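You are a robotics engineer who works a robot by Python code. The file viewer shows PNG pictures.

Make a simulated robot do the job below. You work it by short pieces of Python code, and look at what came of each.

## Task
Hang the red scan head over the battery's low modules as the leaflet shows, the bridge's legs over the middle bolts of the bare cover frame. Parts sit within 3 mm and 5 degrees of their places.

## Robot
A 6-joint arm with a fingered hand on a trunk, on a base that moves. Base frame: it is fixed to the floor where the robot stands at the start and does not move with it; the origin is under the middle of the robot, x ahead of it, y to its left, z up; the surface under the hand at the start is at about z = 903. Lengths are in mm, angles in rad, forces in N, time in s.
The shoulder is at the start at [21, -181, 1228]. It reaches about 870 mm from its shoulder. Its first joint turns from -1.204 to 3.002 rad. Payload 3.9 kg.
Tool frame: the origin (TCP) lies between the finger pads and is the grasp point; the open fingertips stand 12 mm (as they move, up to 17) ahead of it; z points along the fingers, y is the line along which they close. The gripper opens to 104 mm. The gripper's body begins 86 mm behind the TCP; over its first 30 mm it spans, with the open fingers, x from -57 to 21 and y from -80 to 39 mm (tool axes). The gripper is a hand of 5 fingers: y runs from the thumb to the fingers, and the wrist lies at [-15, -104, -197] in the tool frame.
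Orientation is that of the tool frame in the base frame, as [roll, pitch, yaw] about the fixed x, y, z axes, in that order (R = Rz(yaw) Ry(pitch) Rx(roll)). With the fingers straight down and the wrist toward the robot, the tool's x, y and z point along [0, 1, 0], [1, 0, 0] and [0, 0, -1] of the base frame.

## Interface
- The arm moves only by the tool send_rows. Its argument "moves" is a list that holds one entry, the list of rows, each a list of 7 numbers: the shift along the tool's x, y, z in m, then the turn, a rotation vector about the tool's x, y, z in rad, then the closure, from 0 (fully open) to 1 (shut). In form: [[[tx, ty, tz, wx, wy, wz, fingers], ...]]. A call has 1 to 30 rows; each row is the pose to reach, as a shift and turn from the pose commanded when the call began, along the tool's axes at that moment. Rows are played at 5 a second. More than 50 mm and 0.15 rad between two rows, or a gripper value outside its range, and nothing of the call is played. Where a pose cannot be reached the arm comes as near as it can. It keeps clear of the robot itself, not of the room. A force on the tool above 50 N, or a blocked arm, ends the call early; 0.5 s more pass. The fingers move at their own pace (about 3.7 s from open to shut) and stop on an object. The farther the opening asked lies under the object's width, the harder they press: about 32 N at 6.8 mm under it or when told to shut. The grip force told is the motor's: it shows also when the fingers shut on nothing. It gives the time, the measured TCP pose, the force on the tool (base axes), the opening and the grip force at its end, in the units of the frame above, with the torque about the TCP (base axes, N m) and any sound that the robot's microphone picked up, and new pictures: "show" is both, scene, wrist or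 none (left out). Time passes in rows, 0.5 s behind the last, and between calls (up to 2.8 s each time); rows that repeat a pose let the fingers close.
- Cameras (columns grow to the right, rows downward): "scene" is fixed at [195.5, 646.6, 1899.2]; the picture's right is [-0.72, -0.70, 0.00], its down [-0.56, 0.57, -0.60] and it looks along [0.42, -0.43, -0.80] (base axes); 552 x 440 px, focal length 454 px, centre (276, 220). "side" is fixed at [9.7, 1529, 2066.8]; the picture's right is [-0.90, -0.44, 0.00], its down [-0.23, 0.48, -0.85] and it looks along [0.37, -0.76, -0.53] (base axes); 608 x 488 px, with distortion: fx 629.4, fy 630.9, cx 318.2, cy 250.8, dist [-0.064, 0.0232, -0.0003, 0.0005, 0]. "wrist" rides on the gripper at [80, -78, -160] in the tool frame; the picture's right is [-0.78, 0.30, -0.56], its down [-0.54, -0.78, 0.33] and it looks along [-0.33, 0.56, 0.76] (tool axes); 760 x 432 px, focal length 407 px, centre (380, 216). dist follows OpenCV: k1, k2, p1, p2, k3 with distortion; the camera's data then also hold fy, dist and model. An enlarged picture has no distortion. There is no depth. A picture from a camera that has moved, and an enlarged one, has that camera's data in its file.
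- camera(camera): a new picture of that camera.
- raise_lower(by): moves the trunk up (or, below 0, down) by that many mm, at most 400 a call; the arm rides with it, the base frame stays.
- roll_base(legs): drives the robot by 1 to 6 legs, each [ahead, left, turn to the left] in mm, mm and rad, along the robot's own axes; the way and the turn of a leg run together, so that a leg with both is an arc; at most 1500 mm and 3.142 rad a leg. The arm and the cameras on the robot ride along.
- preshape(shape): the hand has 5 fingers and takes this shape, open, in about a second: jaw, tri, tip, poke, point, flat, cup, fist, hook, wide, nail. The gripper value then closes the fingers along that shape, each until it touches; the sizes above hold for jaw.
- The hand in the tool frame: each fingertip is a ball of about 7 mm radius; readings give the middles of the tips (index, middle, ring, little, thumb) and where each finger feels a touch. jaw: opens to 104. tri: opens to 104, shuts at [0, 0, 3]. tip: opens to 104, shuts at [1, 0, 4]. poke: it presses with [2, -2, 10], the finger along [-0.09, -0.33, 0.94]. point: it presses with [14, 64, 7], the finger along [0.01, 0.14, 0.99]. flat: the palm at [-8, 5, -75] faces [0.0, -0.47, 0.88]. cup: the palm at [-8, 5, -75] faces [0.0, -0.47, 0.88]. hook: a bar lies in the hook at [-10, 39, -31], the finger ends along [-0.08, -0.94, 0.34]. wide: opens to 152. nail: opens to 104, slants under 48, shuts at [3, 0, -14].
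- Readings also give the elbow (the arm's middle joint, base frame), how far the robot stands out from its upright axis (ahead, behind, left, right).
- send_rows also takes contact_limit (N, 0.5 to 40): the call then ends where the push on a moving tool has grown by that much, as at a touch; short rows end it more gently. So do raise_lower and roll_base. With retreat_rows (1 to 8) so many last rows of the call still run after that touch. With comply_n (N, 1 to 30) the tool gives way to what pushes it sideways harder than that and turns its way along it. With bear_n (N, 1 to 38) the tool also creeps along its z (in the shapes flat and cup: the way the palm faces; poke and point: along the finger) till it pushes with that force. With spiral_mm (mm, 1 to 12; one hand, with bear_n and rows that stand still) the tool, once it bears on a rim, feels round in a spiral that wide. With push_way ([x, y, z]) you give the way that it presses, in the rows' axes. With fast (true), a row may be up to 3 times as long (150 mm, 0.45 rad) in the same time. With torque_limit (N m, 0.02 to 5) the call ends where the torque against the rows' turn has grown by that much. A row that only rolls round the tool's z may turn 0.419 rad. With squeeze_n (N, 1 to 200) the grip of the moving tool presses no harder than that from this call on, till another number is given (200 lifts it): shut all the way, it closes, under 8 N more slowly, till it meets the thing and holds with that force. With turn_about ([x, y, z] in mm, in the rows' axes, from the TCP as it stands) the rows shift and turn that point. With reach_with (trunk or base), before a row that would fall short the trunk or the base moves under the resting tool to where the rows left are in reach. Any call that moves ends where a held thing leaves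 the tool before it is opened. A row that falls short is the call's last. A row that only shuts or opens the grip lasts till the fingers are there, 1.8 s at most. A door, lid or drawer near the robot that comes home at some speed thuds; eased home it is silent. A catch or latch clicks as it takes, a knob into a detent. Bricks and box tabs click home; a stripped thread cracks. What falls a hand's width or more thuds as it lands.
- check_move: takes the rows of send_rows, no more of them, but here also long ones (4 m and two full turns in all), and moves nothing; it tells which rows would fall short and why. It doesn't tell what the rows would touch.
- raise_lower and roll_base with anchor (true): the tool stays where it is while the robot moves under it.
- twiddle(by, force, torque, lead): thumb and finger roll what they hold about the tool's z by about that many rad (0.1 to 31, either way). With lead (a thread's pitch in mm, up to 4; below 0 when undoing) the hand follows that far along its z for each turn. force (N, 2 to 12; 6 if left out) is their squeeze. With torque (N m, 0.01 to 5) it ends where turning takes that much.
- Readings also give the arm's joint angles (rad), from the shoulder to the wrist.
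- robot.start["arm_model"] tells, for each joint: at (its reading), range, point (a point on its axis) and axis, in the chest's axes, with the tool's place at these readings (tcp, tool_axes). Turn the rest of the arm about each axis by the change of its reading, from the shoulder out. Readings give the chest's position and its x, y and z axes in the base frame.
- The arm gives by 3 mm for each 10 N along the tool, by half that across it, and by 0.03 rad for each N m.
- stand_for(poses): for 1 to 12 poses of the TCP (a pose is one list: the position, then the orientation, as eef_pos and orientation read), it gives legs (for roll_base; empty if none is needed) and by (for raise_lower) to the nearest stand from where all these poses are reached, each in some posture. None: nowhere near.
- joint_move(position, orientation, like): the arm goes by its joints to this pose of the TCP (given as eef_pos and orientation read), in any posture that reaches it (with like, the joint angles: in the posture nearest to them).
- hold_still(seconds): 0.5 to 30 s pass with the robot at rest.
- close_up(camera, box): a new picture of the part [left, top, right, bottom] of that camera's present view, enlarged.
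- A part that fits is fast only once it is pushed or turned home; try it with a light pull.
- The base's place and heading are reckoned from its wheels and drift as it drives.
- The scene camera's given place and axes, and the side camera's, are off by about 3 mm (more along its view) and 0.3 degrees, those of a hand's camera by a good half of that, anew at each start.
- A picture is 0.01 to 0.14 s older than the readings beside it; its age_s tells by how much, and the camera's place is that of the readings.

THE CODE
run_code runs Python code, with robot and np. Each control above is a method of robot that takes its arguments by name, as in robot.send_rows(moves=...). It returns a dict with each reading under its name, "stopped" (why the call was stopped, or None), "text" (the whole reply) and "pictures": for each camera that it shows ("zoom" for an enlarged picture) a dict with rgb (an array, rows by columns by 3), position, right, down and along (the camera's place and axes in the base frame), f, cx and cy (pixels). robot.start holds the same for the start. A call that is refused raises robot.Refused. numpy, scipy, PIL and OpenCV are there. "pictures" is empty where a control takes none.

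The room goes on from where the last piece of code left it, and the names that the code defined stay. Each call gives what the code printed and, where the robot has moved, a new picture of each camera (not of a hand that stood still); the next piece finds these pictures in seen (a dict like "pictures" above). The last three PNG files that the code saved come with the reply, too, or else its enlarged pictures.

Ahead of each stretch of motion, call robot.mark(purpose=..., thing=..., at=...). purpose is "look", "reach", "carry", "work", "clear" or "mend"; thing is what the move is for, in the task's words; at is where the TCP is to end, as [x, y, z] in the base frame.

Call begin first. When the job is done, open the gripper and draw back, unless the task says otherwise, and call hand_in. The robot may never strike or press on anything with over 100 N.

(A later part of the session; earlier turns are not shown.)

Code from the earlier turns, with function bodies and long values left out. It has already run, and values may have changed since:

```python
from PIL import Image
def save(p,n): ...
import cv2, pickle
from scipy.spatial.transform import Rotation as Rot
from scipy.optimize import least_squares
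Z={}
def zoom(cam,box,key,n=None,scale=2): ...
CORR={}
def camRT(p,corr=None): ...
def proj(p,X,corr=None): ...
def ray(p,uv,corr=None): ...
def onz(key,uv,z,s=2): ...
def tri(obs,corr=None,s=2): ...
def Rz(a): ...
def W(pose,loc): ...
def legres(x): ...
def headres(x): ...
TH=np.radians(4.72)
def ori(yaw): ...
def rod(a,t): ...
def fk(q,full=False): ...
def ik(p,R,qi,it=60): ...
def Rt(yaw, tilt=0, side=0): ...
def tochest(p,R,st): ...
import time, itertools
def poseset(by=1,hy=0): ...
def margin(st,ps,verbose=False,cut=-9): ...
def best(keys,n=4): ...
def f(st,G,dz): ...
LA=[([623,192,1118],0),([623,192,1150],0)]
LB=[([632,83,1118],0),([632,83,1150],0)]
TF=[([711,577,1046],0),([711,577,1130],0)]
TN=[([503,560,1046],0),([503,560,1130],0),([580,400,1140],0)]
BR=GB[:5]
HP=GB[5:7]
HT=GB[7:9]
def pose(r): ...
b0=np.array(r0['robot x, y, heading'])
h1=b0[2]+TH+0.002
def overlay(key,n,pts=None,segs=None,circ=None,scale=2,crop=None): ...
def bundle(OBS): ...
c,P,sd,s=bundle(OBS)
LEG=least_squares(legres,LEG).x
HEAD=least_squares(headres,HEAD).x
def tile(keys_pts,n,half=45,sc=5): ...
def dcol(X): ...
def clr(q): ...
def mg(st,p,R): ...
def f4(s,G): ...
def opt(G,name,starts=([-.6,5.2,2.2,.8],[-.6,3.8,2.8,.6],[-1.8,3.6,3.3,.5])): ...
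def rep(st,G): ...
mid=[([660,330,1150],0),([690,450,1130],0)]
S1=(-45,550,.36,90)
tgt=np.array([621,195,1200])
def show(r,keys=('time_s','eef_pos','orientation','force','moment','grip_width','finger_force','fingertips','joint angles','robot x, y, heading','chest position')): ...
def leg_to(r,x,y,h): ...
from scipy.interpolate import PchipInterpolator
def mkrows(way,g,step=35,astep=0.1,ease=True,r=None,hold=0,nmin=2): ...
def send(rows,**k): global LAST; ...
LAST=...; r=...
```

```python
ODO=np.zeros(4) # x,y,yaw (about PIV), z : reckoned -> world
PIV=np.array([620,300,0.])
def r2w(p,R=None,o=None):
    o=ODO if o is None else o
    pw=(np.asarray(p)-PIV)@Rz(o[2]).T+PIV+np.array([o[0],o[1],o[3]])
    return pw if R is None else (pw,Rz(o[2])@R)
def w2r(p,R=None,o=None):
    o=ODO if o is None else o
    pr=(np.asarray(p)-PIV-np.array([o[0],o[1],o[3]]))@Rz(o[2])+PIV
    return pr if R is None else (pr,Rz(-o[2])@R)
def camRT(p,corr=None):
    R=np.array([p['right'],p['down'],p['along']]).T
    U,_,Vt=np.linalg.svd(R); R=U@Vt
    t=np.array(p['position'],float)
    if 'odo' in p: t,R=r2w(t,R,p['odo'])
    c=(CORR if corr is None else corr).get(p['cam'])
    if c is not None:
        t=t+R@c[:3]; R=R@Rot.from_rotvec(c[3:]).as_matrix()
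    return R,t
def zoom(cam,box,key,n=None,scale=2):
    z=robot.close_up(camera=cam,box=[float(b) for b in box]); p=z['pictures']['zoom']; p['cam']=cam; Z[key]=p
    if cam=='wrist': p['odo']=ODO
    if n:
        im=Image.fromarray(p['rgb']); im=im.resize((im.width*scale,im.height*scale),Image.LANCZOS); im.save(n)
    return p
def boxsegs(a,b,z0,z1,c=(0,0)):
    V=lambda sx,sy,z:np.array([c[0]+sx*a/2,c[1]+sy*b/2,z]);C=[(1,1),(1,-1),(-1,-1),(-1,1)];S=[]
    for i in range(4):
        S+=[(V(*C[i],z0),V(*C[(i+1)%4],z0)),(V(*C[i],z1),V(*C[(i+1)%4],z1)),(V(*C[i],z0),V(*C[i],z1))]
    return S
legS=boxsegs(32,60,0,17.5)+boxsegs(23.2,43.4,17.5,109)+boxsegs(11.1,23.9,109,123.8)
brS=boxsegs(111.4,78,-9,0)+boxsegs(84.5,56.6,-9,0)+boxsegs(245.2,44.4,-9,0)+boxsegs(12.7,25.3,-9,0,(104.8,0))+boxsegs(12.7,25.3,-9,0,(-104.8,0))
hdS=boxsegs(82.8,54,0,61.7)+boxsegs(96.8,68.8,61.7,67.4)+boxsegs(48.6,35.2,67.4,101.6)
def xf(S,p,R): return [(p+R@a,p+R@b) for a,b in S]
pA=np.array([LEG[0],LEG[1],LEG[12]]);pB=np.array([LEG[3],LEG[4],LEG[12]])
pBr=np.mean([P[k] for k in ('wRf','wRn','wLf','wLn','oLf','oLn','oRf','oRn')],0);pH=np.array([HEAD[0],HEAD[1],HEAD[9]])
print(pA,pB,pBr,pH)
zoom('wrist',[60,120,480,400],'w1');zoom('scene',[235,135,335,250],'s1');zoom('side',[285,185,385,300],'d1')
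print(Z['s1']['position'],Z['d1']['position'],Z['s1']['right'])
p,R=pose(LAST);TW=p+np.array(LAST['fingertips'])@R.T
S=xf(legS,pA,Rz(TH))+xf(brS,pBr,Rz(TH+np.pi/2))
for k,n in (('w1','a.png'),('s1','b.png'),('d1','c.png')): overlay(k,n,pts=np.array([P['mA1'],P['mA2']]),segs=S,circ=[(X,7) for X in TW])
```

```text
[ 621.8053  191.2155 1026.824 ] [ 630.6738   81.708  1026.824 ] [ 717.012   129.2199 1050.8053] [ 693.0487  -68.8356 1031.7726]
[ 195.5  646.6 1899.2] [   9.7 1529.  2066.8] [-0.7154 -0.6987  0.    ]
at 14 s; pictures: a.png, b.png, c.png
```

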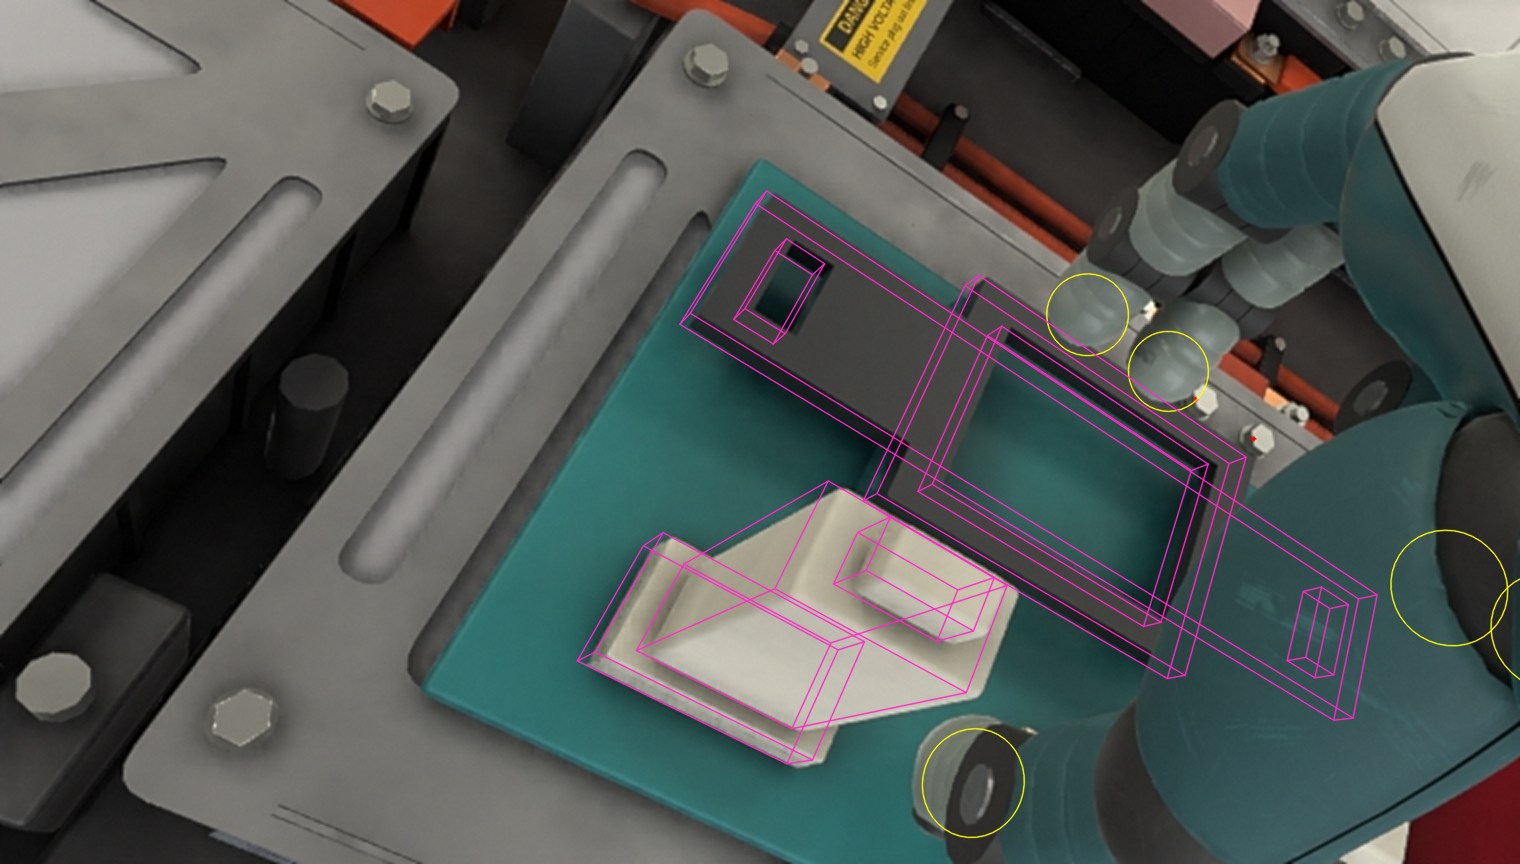

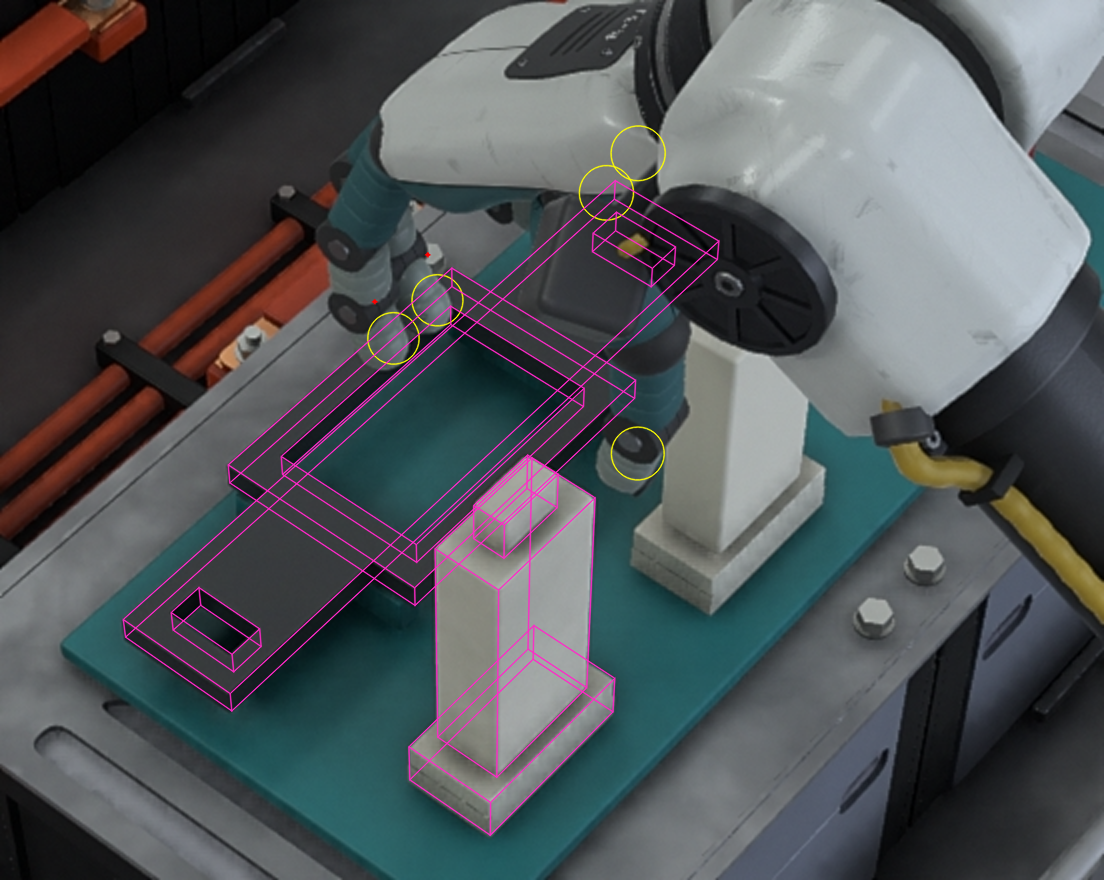

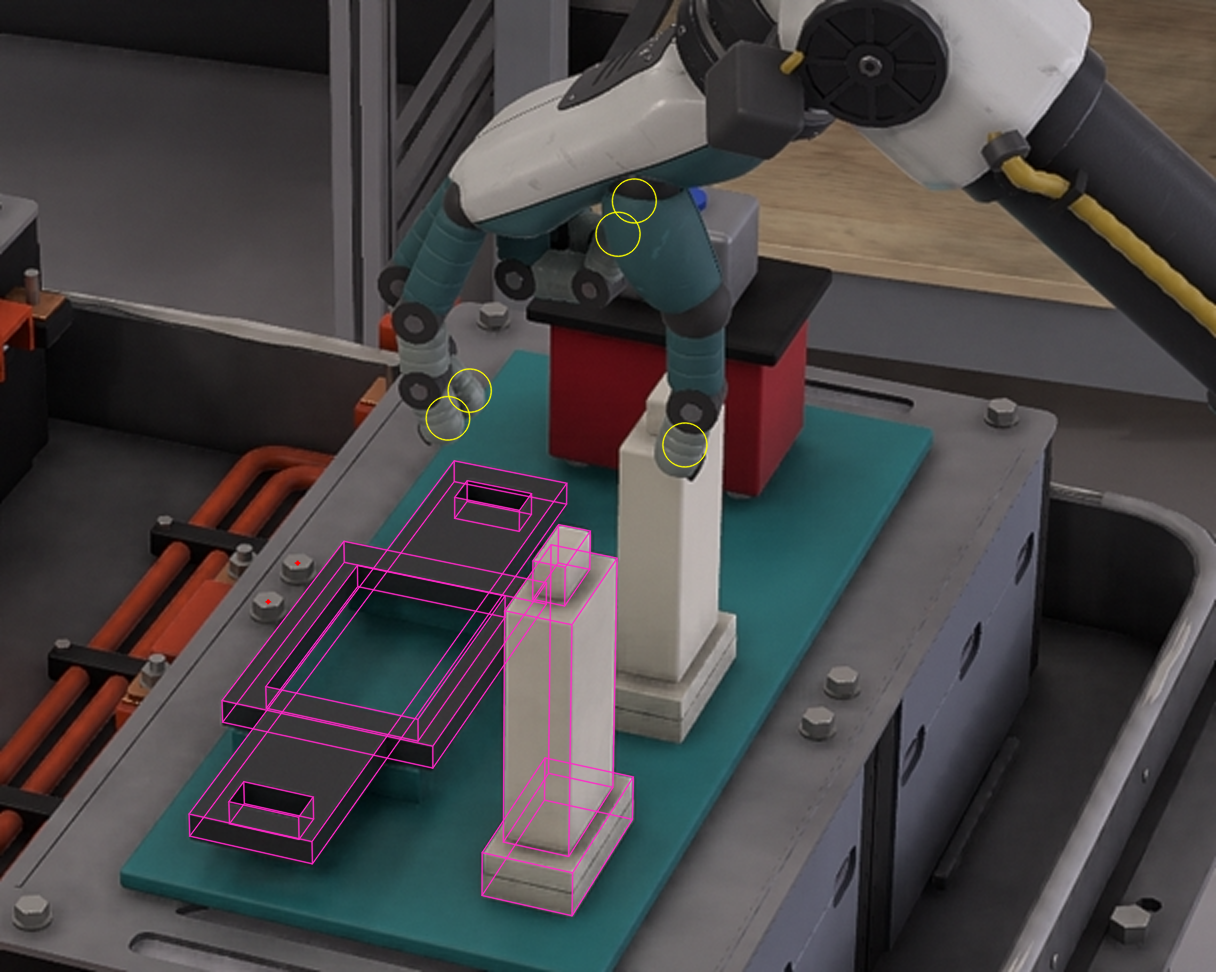

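```python
from scipy.ndimage import map_coordinates, gaussian_filter
def prism(poly,z0,z1,r=0,hole=False,vert=True):
    poly=np.array(poly,float);E=[];n=len(poly);Nn=[]
    for i in range(n):
        d=poly[(i+1)%n]-poly[i];d/=np.linalg.norm(d);Nn.append(np.array([d[1],-d[0],0])*(-1 if hole else 1))
    up=np.array([0,0,1.])
    for i in range(n):
        a,b=poly[i],poly[(i+1)%n]
        E+=[(np.r_[a,z1],np.r_[b,z1],Nn[i],up,r),(np.r_[a,z0],np.r_[b,z0],Nn[i],-up,r)]
        if vert:E.append((np.r_[a,z0],np.r_[a,z1],Nn[i],Nn[i-1],r))
    return E
def rect(a,b,c=(0,0)): return [(c[0]-a/2,c[1]-b/2),(c[0]+a/2,c[1]-b/2),(c[0]+a/2,c[1]+b/2),(c[0]-a/2,c[1]+b/2)]
def bx(a,b,z0,z1,c=(0,0)): return (np.array([c[0]-a/2,c[1]-b/2,z0]),np.array([c[0]+a/2,c[1]+b/2,z1]))
nob=lambda E:[e for e in E if e[3][2]>-.5]
def legM(d):
    fx,fy,b1,b2,tx,ty,z1,z2,z3=d
    return dict(E=prism(rect(fx,fy),0,z1)+nob(prism(rect(b1,b2),z1,z2,2))+nob(prism(rect(tx,ty),z2,z3,2)),B=[bx(fx,fy,0,z1),bx(b1-2,b2-2,z1,z2-1),bx(tx-2,ty-2,z2,z3-1)])
def brM(d):
    L,w,a,b,wa,wb,ha,hb,hc,t=d
    o=[(-L/2,-w/2),(-a/2,-w/2),(-a/2,-b/2),(a/2,-b/2),(a/2,-w/2),(L/2,-w/2),(L/2,w/2),(a/2,w/2),(a/2,b/2),(-a/2,b/2),(-a/2,w/2),(-L/2,w/2)]
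    E=prism(o,-t,0,vert=False)+prism(rect(wa,wb),-t,0,hole=True,vert=False);B=[]
    for s in (1,-1):
        E+=prism(rect(ha,hb,(s*hc,0)),-t,0,hole=True,vert=False)
        B+=[bx(a,(b-wb)/2,-t,0,(0,s*(b+wb)/4)),bx((a-wa)/2,b,-t,0,(s*(a+wa)/4,0)),bx(hc-ha/2-wa/2,w,-t,0,(s*(hc-ha/2+wa/2)/2,0)),bx(L/2-hc-ha/2,w,-t,0,(s*(L/2+hc+ha/2)/2,0))]
        B+=[bx(ha+2,(w-hb)/2,-t,0,(s*hc,u*(w+hb)/4)) for u in (1,-1)]
    return dict(E=E,B=B)
def hdM(d):
    rx,ry,px,py,kx,ky,z1,z2,z3=d
    return dict(E=prism(rect(rx,ry),0,z1,1)+prism(rect(px,py),z1,z2,1.2)+nob(prism(rect(kx,ky),z2,z3,4)),B=[bx(rx-1,ry-1,.5,z1),bx(px-1,py-1,z1+.5,z2-.5),bx(kx-3,ky-3,z2,z3-1.5)])
def handcaps(r):
    p,R=r2w(*pose(r));t=np.array(r['fingertips']);C=[]
    for i,kx in ((0,12),(1,-8)):
        k=np.array([kx,28,-75.]);m=np.array([(kx+t[i,0])/2,t[i,1]*.45+32,-32.]);C+=[(k,m,14),(m,t[i],13)]
    m=np.array([2,t[4,1]*.55-22,-40.]);C+=[(np.array([5,-28,-85.]),m,22),(m,t[4],15)]
    C+=[(np.array([x,22,-80.]),np.array([x,-55,-135.]),24) for x in (2,-20,-40)]+[(np.array([-30,25,-38.]),np.array([-28,-5,-42.]),18)]
    C+=[(np.array([-15,-55,-140.]),np.array([-15,-104,-197.]),55),(np.array([-60,-104,-197.]),np.array([30,-104,-197.]),52),(np.array([80,-78,-160.]),np.array([85,-85,-175.]),26)]
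    C=[(p+R@a,p+R@b,c) for a,b,c in C];C.append((p+R@np.array([-15,-104,-197.]),r2w(np.array(r['elbow'])),52));return C
def visible(X,t,objs,caps):
    ok=np.ones(len(X),bool)
    for M,p,R in objs:
        o=(X-p)@R;d=(t-X)@R;d/=np.linalg.norm(d,axis=1)[:,None];d[np.abs(d)<1e-9]=1e-9
        for a,b in M['B']:
            t1=(a+.15-o)/d;t2=(b-.15-o)/d;tn=np.minimum(t1,t2).max(1);tf=np.maximum(t1,t2).min(1);ok&=~((tf>tn)&(tf>0))
    d=t-X;d/=np.linalg.norm(d,axis=1)[:,None]
    for a,b,c in caps:
        for u in np.linspace(0,1,max(3,int(np.linalg.norm(b-a)/c*2.5))):
            Q=a+(b-a)*u
            if np.linalg.norm(Q-t)<c+30: continue
            v=Q-X;s=(v*d).sum(1);ok&=~((s>0)&(s<np.linalg.norm(t-X,axis=1))&(np.linalg.norm(v-d*s[:,None],axis=1)<c))
    return ok
def epts(e,us,p,R,t):
    A,B,n1,n2,r=e;X=A+(B-A)*us[:,None]
    if r>0:
        X=X-r*(n1+n2);d=(B-A)/np.linalg.norm(B-A);n=np.cross(d,R.T@(t-p)-X);n/=np.linalg.norm(n,axis=1)[:,None];n*=np.sign(n@(n1+n2))[:,None];X=X+r*n
    return p+X@R.T
def match(key,objs,rng,extra=(),thr=3.0):
    c=Z[key];_,t=camRT(c);out=[]
    if 'sm' not in c: c['sm']=gaussian_filter(c['rgb'].astype(float),(0.7,0.7,0))
    H,Wd=c['rgb'].shape[:2];so=np.arange(-rng,rng+.01,.25)
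    for oi,(M,p,R) in enumerate(objs):
        tl=R.T@(t-p)
        for ei,e in enumerate(M['E']):
            A,B,n1,n2,r=e;v=tl-(A+B)/2;v/=np.linalg.norm(v);f1,f2=n1@v>0,n2@v>0
            if not(f1 or f2) or (r>0 and f1 and f2):continue
            Ln=np.linalg.norm(B-A);m=(r+1.2)/Ln
            if m>.45: continue
            us=np.linspace(m,1-m,max(2,int(Ln/3.5)));X=epts(e,us,p,R,t)
            ok=visible(X,t,list(objs)+list(extra),c.get('caps',[]));uv=proj(c,X);d=uv[-1]-uv[0]
            if np.linalg.norm(d)<4: continue
            d/=np.linalg.norm(d);n=np.array([-d[1],d[0]])
            ok&=(uv[:,0]>rng+3)&(uv[:,0]<Wd-rng-3)&(uv[:,1]>rng+3)&(uv[:,1]<H-rng-3)
            if not ok.any():continue
            us,uv=us[ok],uv[ok]
            G=uv[:,None,None,:]+so[None,:,None,None]*n+np.array([-2,-1,0,1,2])[None,None,:,None]*d-.5
            I=np.stack([map_coordinates(c['sm'][...,ch],[G[...,1],G[...,0]],order=1) for ch in range(3)],-1).mean(2)
            g=np.linalg.norm(gaussian_filter(I,(0,2.5,0),order=(0,1,0)),axis=-1)*4
            pk=np.zeros_like(g,bool);pk[:,1:-1]=(g[:,1:-1]>=g[:,:-2])&(g[:,1:-1]>g[:,2:])
            sc=np.sqrt(g)*pk*np.exp(-.5*(so/(rng*.8))**2);k=sc.argmax(1);gi=g[np.arange(len(k)),k];good=(gi>thr)&(sc.max(1)>0)
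            if good.any(): out.append((key,oi,ei,us[good],(uv+so[k][:,None]*n)[good],n))
    return out
def efit(keys,build,x0,sig,rngs=(6,4,2.5,2),extra=(),quiet=False):
    x=np.array(x0,float);x0=x.copy();sig=np.array(sig,float)
    for rng in rngs:
        objs=build(x);Ms=sum([match(k,objs,rng,extra) for k in keys],[])
        def fr(x):
            objs=build(x);cam={k:camRT(Z[k]) for k in keys};r=[]
            for k,oi,ei,us,uv,n in Ms:
                M,p,R=objs[oi];Rc,t=cam[k];q=(epts(M['E'][ei],us,p,R,t)-t)@Rc;c=Z[k]
                r.append((np.array([c['cx'],c['cy']])+c['f']*q[:,:2]/q[:,2:]-uv)@n)
            return np.concatenate(r+[(x-x0)/sig])
        s=least_squares(fr,x,loss='cauchy',f_scale=.6,x_scale=sig,max_nfev=12);x=s.x
    build(x);res=s.fun[:-len(x)];sd=np.sqrt(np.diag(np.linalg.pinv(s.jac.T@s.jac)))
    if not quiet: print('n',{k:sum(len(m[3]) for m in Ms if m[0]==k) for k in keys},'median',np.median(np.abs(res)).round(2),'in1px',(np.abs(res)<1).mean().round(2))
    return x,sd
t=time.time()
x,sd=efit(['s_legs','d_legs','w_all','s_head'],lambda x:[(legM(x[7:]),np.r_[x[0:2],x[6]],Rz(x[2])),(legM(x[7:]),np.r_[x[3:5],x[6]],Rz(x[5]))],
 np.r_[LEG[:6],LEG[12],32,60,24,44,12,24,17.5,109,124],[2,2,.03]*2+[2]*10,rngs=(3,2));print(x,sd);LD=x[7:];pA=np.r_[x[:2],x[6]];pB=np.r_[x[3:5],x[6]];yA,yB=x[2],x[5];ML=legM(LD)
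ex=[(ML,pA,Rz(yA)),(ML,pB,Rz(yB))]
x,sd=efit(['s_legs','d_legs','w_all'],lambda x:[(brM(x[4:]),x[:3],Rz(x[3]))],np.r_[pBr,TH+np.pi/2,245.2,44.4,111.4,78,84.5,56.6,12.7,25.3,104.8,9],[2,2,2,.03]+[2]*10,rngs=(3,2),extra=ex);print(x,sd)
BD=x[4:];pBr=x[:3];yBr=x[3];MB=brM(BD)
x,sd=efit(['s_head','d_legs','w_all'],lambda x:[(hdM(x[4:]),x[:3],Rz(x[3]))],np.r_[pH,TH,82.8,54,96.8,68.8,48.6,35.2,61.7,67.4,101.6],[2,2,2,.03]+[2]*9,rngs=(3,2),extra=ex);print(x,sd)
HD=x[4:];pH=x[:3];yH=x[3];MH=hdM(HD);print(time.time()-t)
for k in ('w1','s1','d1'): Z[k]['caps']=handcaps(LAST)
def bo(x):
    ODO[:]=x; return [(ML,pA,Rz(yA)),(MB,pBr,Rz(yBr))]
x,sd=efit(['w1'],bo,[0,3,0,0],[5,5,.01,1]);print(x,sd)
```

```text
n {'s_legs': 306, 'd_legs': 295, 'w_all': 184, 's_head': 38} median 0.25 in1px 0.91
[ 621.5812  191.6474    0.0831  630.577    81.8227    0.0808 1026.3876   31.8564   60.0932   23.9821   44.2782   12.1856   23.8262   17.7242
  110.4312  125.4292] [0.0609 0.0718 0.0031 0.0512 0.0537 0.0029 0.1859 0.1382 0.1486 0.1224 0.1375 0.219  0.3322 0.2173 0.2329 0.2789]
n {'s_legs': 385, 'd_legs': 399, 'w_all': 369} median 0.23 in1px 0.99
[ 717.0876  129.2416 1050.6859    1.6522  246.1571   44.2176  112.2372   78.1917   85.0511   57.1693   13.2985   25.26    105.0572    9.8659] [0.0542 0.0555 0.0799 0.0004 0.2055 0.0956 0.1928 0.1065 0.1329 0.1107 0.1773 0.2663 0.0881 0.0969]
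n {'s_head': 185, 'd_legs': 173, 'w_all': 194} median 0.23 in1px 0.97
[ 693.0828  -68.7271 1031.5059    0.0816   83.3454   55.2682   97.1836   69.0279   50.5316   36.8921   61.2082   67.8583  102.3678] [0.1113 0.1529 0.227  0.0018 0.1573 0.2804 0.2815 0.3792 0.2729 0.4732 0.2895 0.2986 0.2786]
2.2569267749786377
n {'w1': 391} median 0.24 in1px 0.96
[ 0.1472  2.6901 -0.003  -1.9942] [0.1464 0.0904 0.0008 0.2475]
at 14 s; pictures: none, as the robot has not moved
```

```python
def tipsW(r=None):
    r=r or LAST;p,R=r2w(*pose(r));return p+np.array(r['fingertips'])@R.T
def zoomat(cam,X,key,w=None):
    c=dict(robot.start['pictures'][cam]);c['cam']=cam
    if cam=='wrist':
        c=dict(robot.camera(camera='wrist')['pictures']['wrist']);c['cam']=cam;c['odo']=ODO
    u=proj(c,X)[0];H,Wd=c['rgb'].shape[:2];w=w or Wd/6;h=w*H/Wd
    l=np.clip(u[0]-w/2,0,Wd-w);t=np.clip(u[1]-h/2,0,H-h)
    p=zoom(cam,[l,t,l+w,t+h],key);p['caps']=handcaps(LAST);p['read']=LAST;return p
TW=tipsW();print(TW[[0,1,4]])
print(tri(dict(s1=(383,345),d1=(441,424))),tri(dict(s1=(626,464),d1=(679,452))))
c=TW[[0,1,4]].mean(0)
zoomat('scene',c,'s1t');zoomat('side',c,'d1t');zoomat('wrist',(TW[0]+TW[4])/2,'w1t',400)
for k,n in (('w1t','a.png'),('s1t','b.png'),('d1t','c.png')): overlay(k,n,circ=[(TW[0],7),(TW[1],7),(TW[4],8)],scale=2)
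```

```text
[[ 656.7461  206.2164 1194.386 ]
 [ 657.6134  188.2203 1194.9935]
 [ 580.3742  191.0024 1195.9654]]
(array([ 657.7288,  206.9069, 1195.7252]), [0.1, 0.1]) (array([ 580.422 ,  193.018 , 1197.9524]), [0.1, 0.1])
at 14 s; pictures: a.png, b.png, c.png
```

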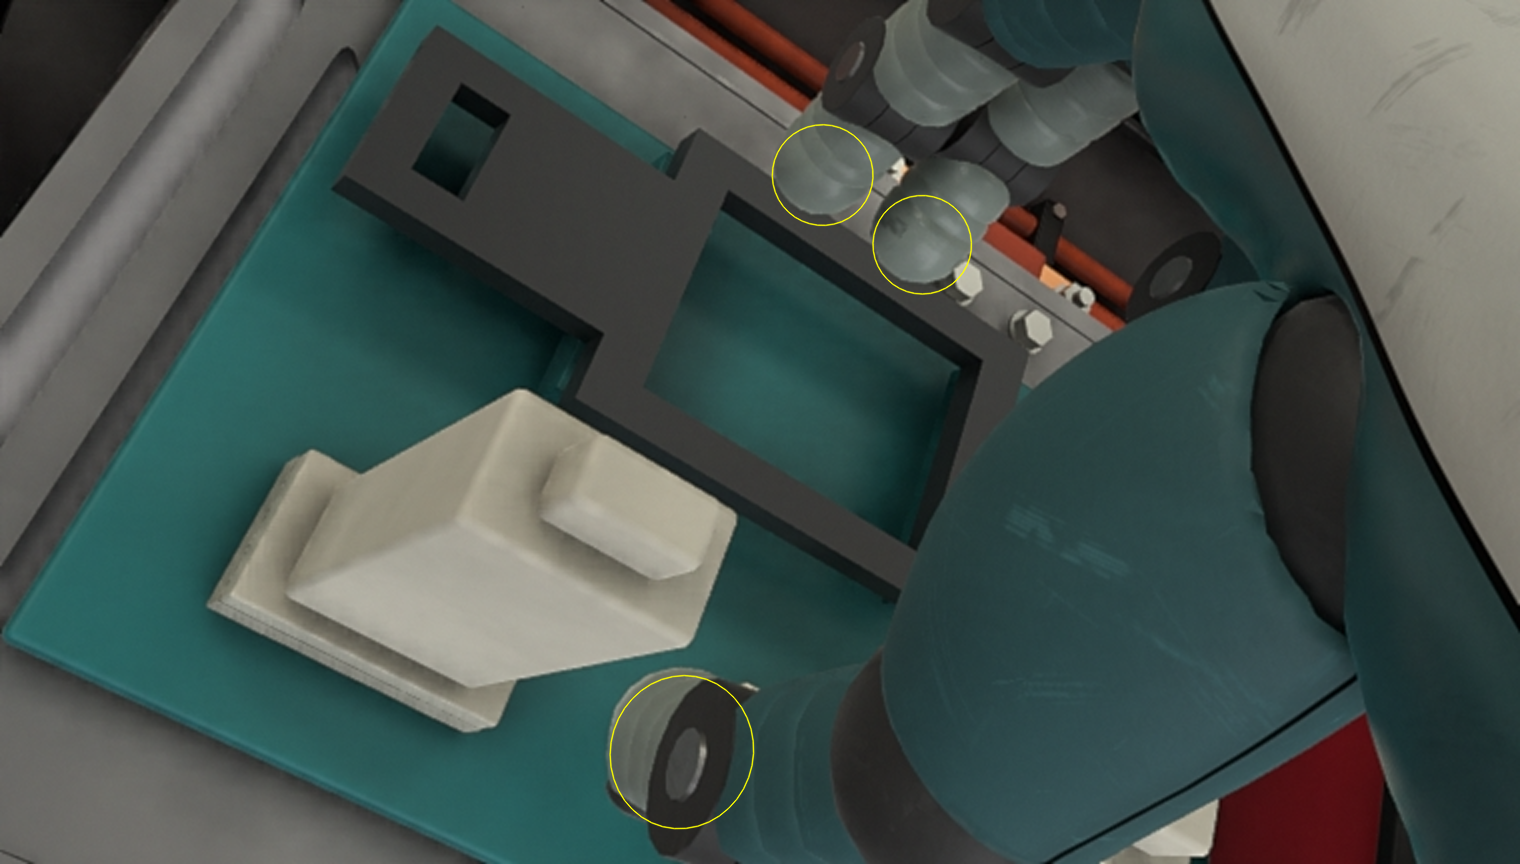

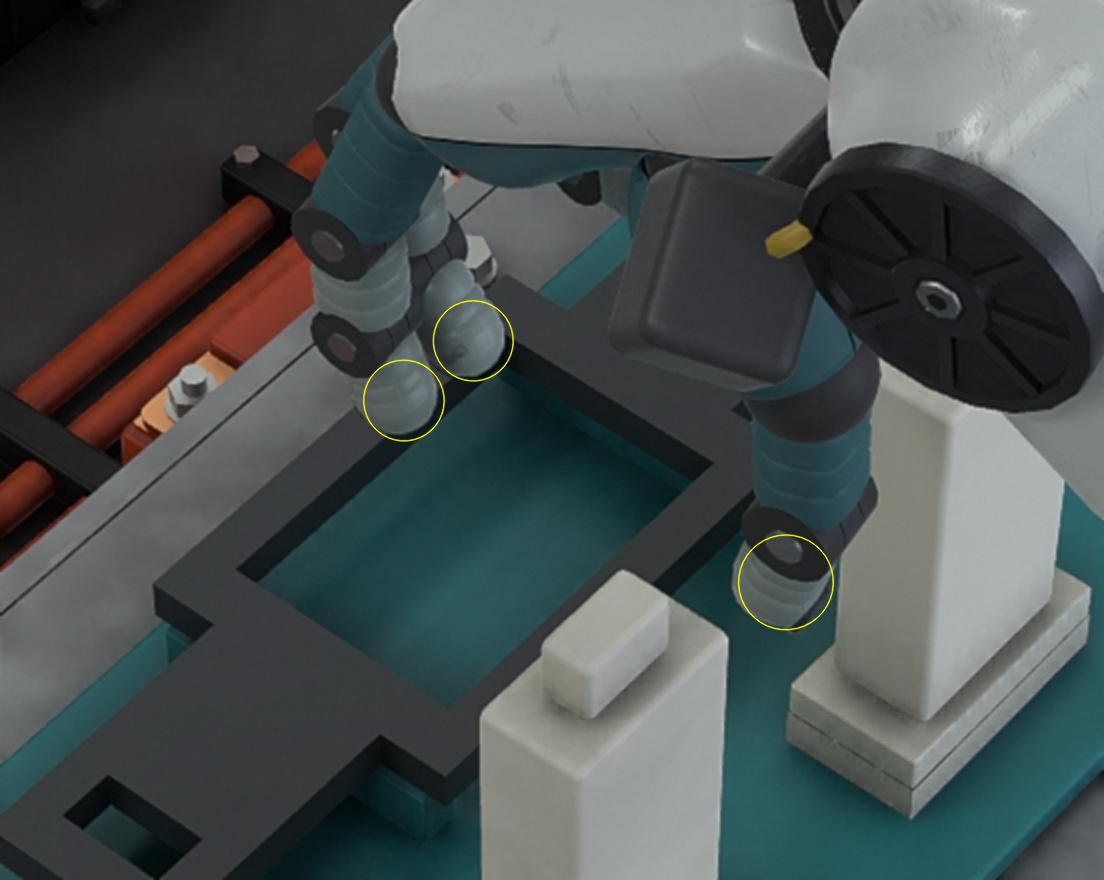

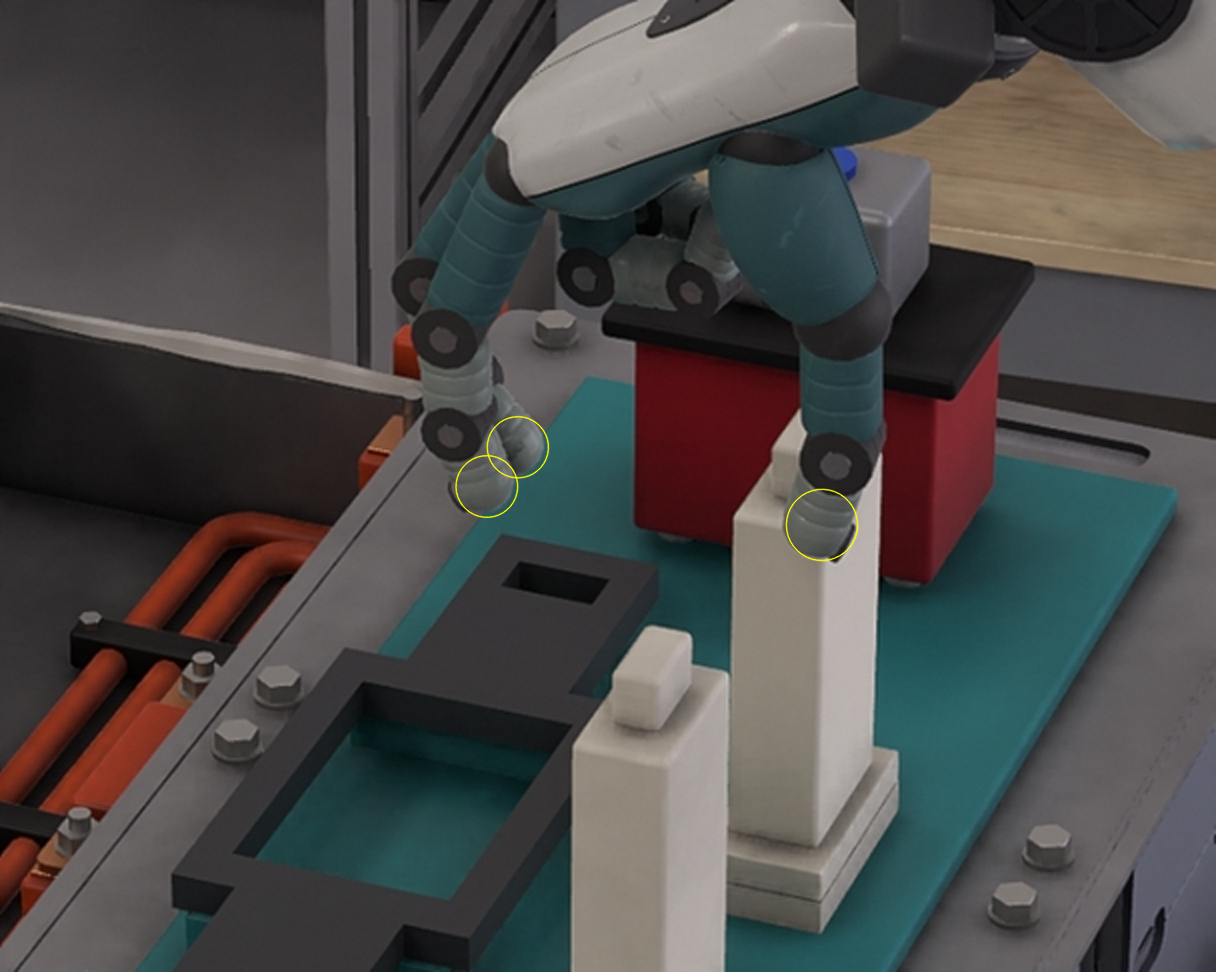

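```python
ODO[:]=[0.5,3.3,-0.003,-1.0]
def way(*ws): return [w2r(np.array(p,float),R) for p,R in ws]
gA=np.r_[pA[:2],1123]
r=send(mkrows(way((gA+[0,0,40],Rt(TH)),(gA,Rt(TH))),(0.4,0.62),step=25,hold=1))
print(r2w(pose(r)[0])-gA)
zoomat('wrist',gA+[0,0,-20],'w2',520);zoomat('scene',gA+[0,0,-25],'s2');zoomat('side',gA+[0,0,-25],'d2')
o=ODO.copy();x,sd=efit(['w2'],bo,o,[5,5,.01,1]);print(x,sd);ODO[:]=o
TW=tipsW();print((TW-pA)@Rz(TH))
for k,n in (('w2','a.png'),('d2','c.png')): overlay(k,n,circ=[(TW[0],7),(TW[1],7),(TW[4],8)],scale=2)
```

```text
stopped: None
time_s: 16.1; eef_pos: [620.2, 189.7, 1123.8]; orientation: [-3.138, 0.002, 1.653]; force: [-0.6, 0.4, 0.0]; moment: [-0.01, -0.02, -0.03]; grip_width: 40.2; finger_force: 0.0; fingertips: [[9.6, 26.9, 4.0], [-9.0, 26.9, 4.3], [-24.7, -7.3, -55.4], [-37.3, -7.8, -61.7], [-0.2, -26.7, 3.4]]; joint angles: [0.513, 1.023, 0.0, 1.56, 0.85, -1.452, 0.237]; robot x, y, heading: [-45.3, 552.2, 0.361]; chest position: [-67.7, 535.2, 1319.4]
["joints allow a turn about the tool's z of: [2.094, -1.047]"]
[-1.2121  1.3525 -0.2   ]
n {'w2': 197} median 0.24 in1px 0.92
[ 0.845   3.1363 -0.0028 -1.1671] [0.1712 0.0911 0.0013 0.2567]
[[ 25.8191  10.954   92.2966]
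 [ 25.7589  -7.6464  92.0338]
 [ -8.2757 -23.1188 151.8875]
 [ -8.793  -35.7046 158.2145]
 [-27.8093   1.3259  93.1087]]
at 16 s; pictures: scene, wrist, side, a.png, c.png
```

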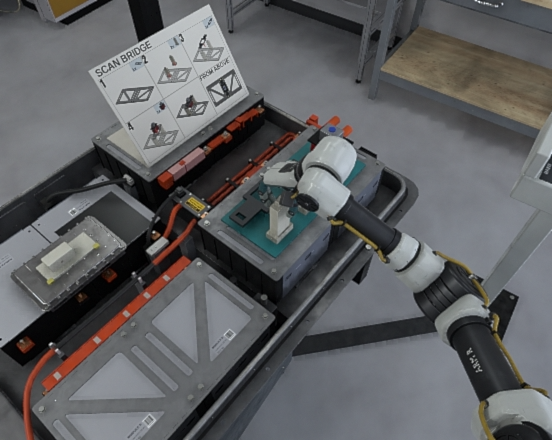

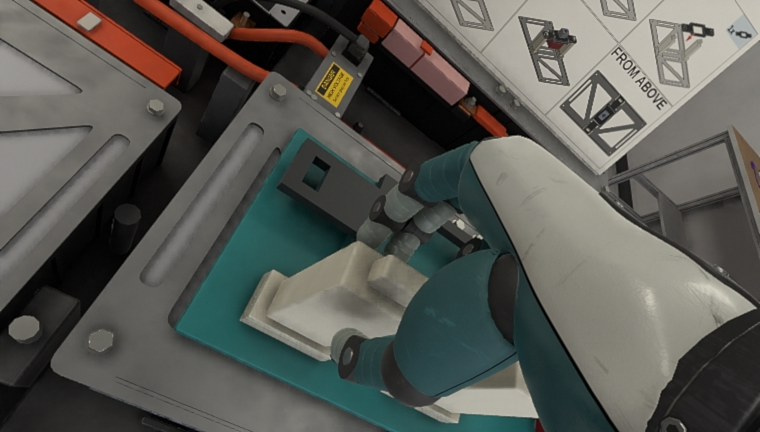

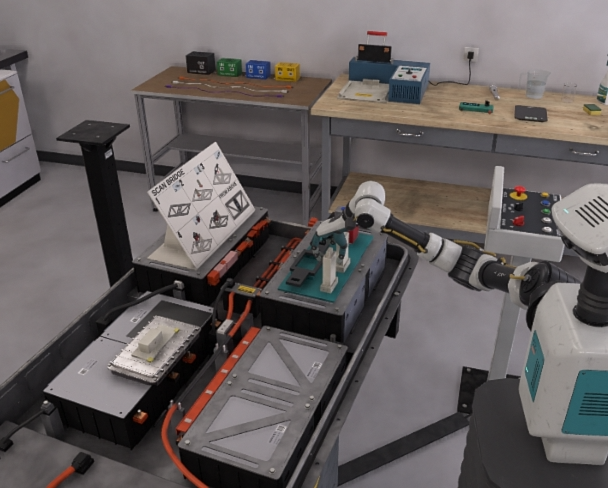

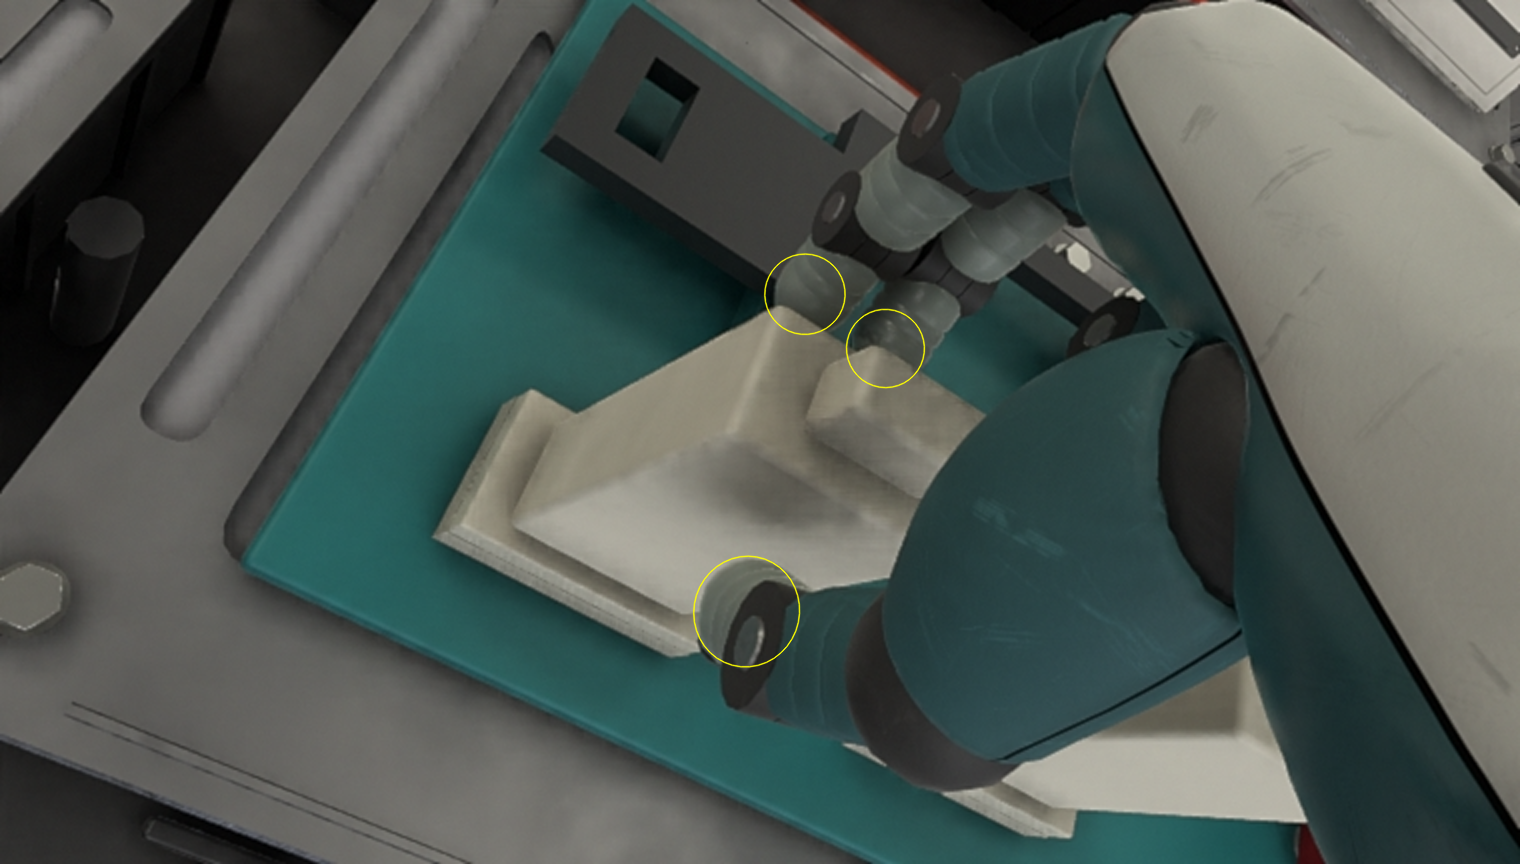

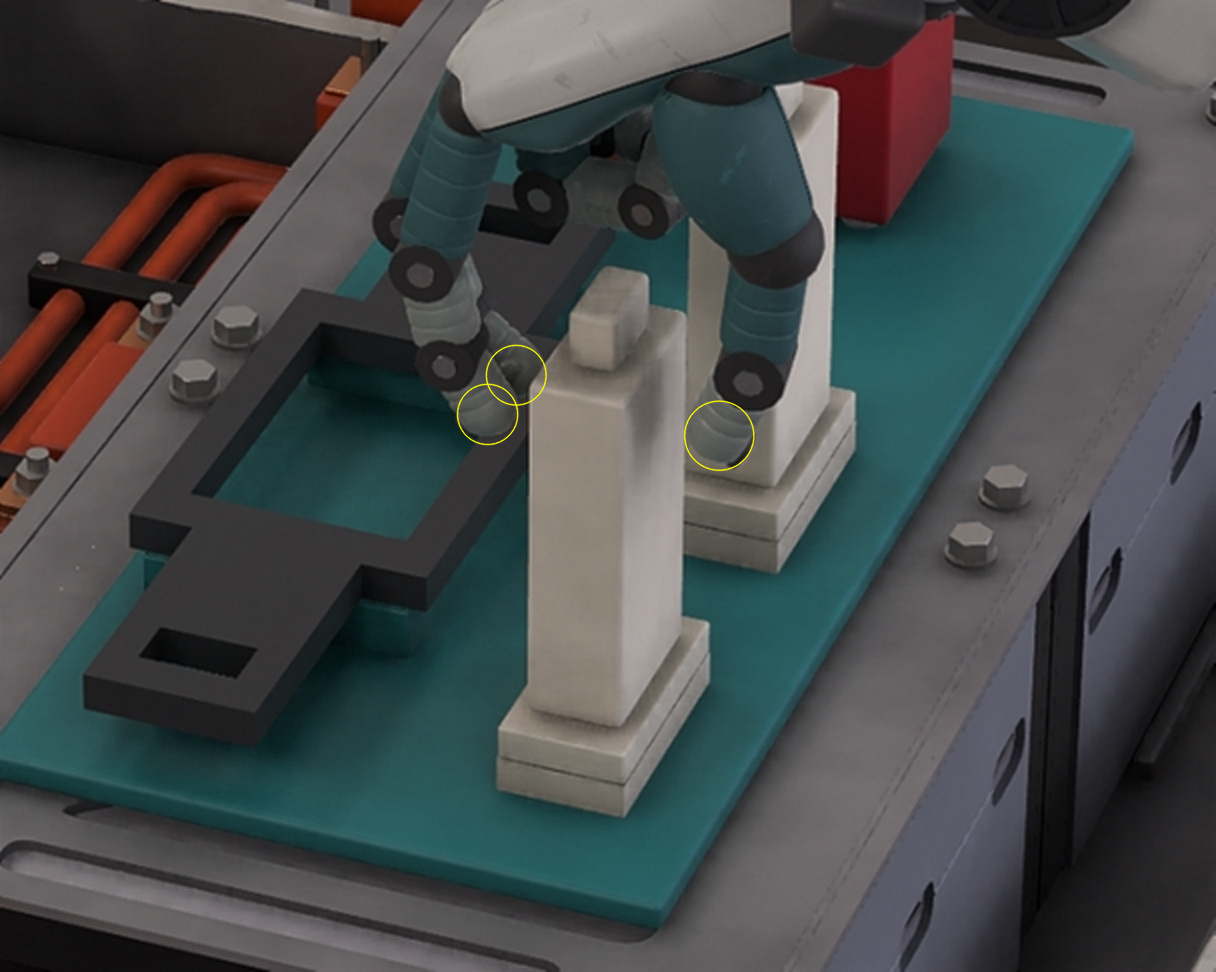

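```python
ODO[:]=[0.7,3.2,-0.003,-1.1]
r=send([[0,0,0,0,0,0,1.0]]*2,squeeze_n=16)
def fitpart(M,keys,p,R,piv=np.zeros(3),rngs=(7,4,2.5,2),extra=()):
    c=p+R@piv
    def b(x):
        Rn=Rot.from_rotvec(x[3:]).as_matrix()@R; return [(M,c+x[:3]-Rn@piv,Rn)]
    x,sd=efit(keys,b,np.zeros(6),[5,5,5,.08,.08,.08],rngs=rngs,extra=extra);_,pn,Rn=b(x)[0]
    print('pos',pn.round(2),'rpy deg',Rot.from_matrix(Rn).as_euler('xyz',degrees=True).round(2),'sd',sd[:3].round(2),np.degrees(sd[3:]).round(2));return pn,Rn
def segsM(M,p,R): return [(p+R@e[0],p+R@e[1]) for e in M['E']]
def vis_overlay(key,objs,scale=2,pts=None):
    c=Z[key];_,t=camRT(c);im=cv2.resize(c['rgb'],None,fx=scale,fy=scale,interpolation=cv2.INTER_CUBIC).copy()
    for M,p,R in objs:
        for e in M['E']:
            A,B,n1,n2,rr=e;v=R.T@(t-p)-(A+B)/2;f1,f2=n1@v>0,n2@v>0
            if not(f1 or f2) or (rr>0 and f1 and f2):continue
            X=epts(e,np.linspace(0,1,max(2,int(np.linalg.norm(B-A)/1.5))),p,R,t);X=X[visible(X,t,objs,c.get('caps',[]))]
            if len(X):
                for u in proj(c,X): cv2.circle(im,(int((u[0]*scale-.5)*16),int((u[1]*scale-.5)*16)),14,(255,0,200),-1,cv2.LINE_AA,4)
    if pts is not None:
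        for u in proj(c,pts): cv2.circle(im,(int((u[0]*scale-.5)*16),int((u[1]*scale-.5)*16)),32,(255,0,0),-1,cv2.LINE_AA,4)
    return im
def views(X,tag,ww=480,ws=None,wd=None):
    zoomat('wrist',X,'w'+tag,ww);zoomat('scene',X,'s'+tag,ws);zoomat('side',X,'d'+tag,wd);return ['w'+tag,'s'+tag,'d'+tag]
def draw(keys,objs,pts=None,scale=1.6):
    for k,n in zip(keys,'abc'): Image.fromarray(vis_overlay(k,objs,scale,pts)).save(n+'.png')
def inhand(p,R,r=None):
    pt,Rtl=r2w(*pose(r or LAST));return Rtl.T@(p-pt),Rtl.T@R
ks=views(gA+[0,0,-35],'3');pl,Rl=fitpart(ML,ks,pA,Rz(yA));draw(ks[::2],[(ML,pl,Rl)]);HOLD=inhand(pl,Rl);print(HOLD)
```

```text
stopped: None
time_s: 18.0; eef_pos: [620.3, 189.6, 1123.8]; orientation: [-3.138, 0.0, 1.653]; force: [0.5, -0.8, 0.1]; moment: [0.03, -0.02, -0.01]; grip_width: 17.5; finger_force: 15.9; fingertips: [[8.1, 15.5, 3.6], [-8.7, 15.7, 4.4], [-24.9, -6.6, -63.6], [-36.0, -6.7, -68.0], [0.4, -18.5, 3.5]]; joint angles: [0.513, 1.023, 0.0, 1.56, 0.852, -1.452, 0.237]; robot x, y, heading: [-45.3, 552.2, 0.361]; chest position: [-67.7, 535.0, 1319.4]
['mean force: [0.34, -0.07, 0.09]', 'touch: [[7.9, 9.5, 3.5], [-8.2, 9.3, 4.4], -, -, [0.0, -15.1, 3.6]]', "joints allow a turn about the tool's z of: [2.094, -1.047]"]
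n {'w3': 109, 's3': 108, 'd3': 133} median 0.25 in1px 0.93
pos [ 619.97  191.31 1026.42] rpy deg [ 0.06 -0.29  3.99] sd [0.1  0.1  0.17] [0.1  0.09 0.14]
(array([-1.425 , -0.4678, 96.2792]), array([[-0.0096,  1.    , -0.001 ],
       [ 0.9999,  0.0096, -0.0087],
       [-0.0087, -0.0011, -1.    ]]))
at 18 s; pictures: scene, wrist, side, a.png, b.png
```

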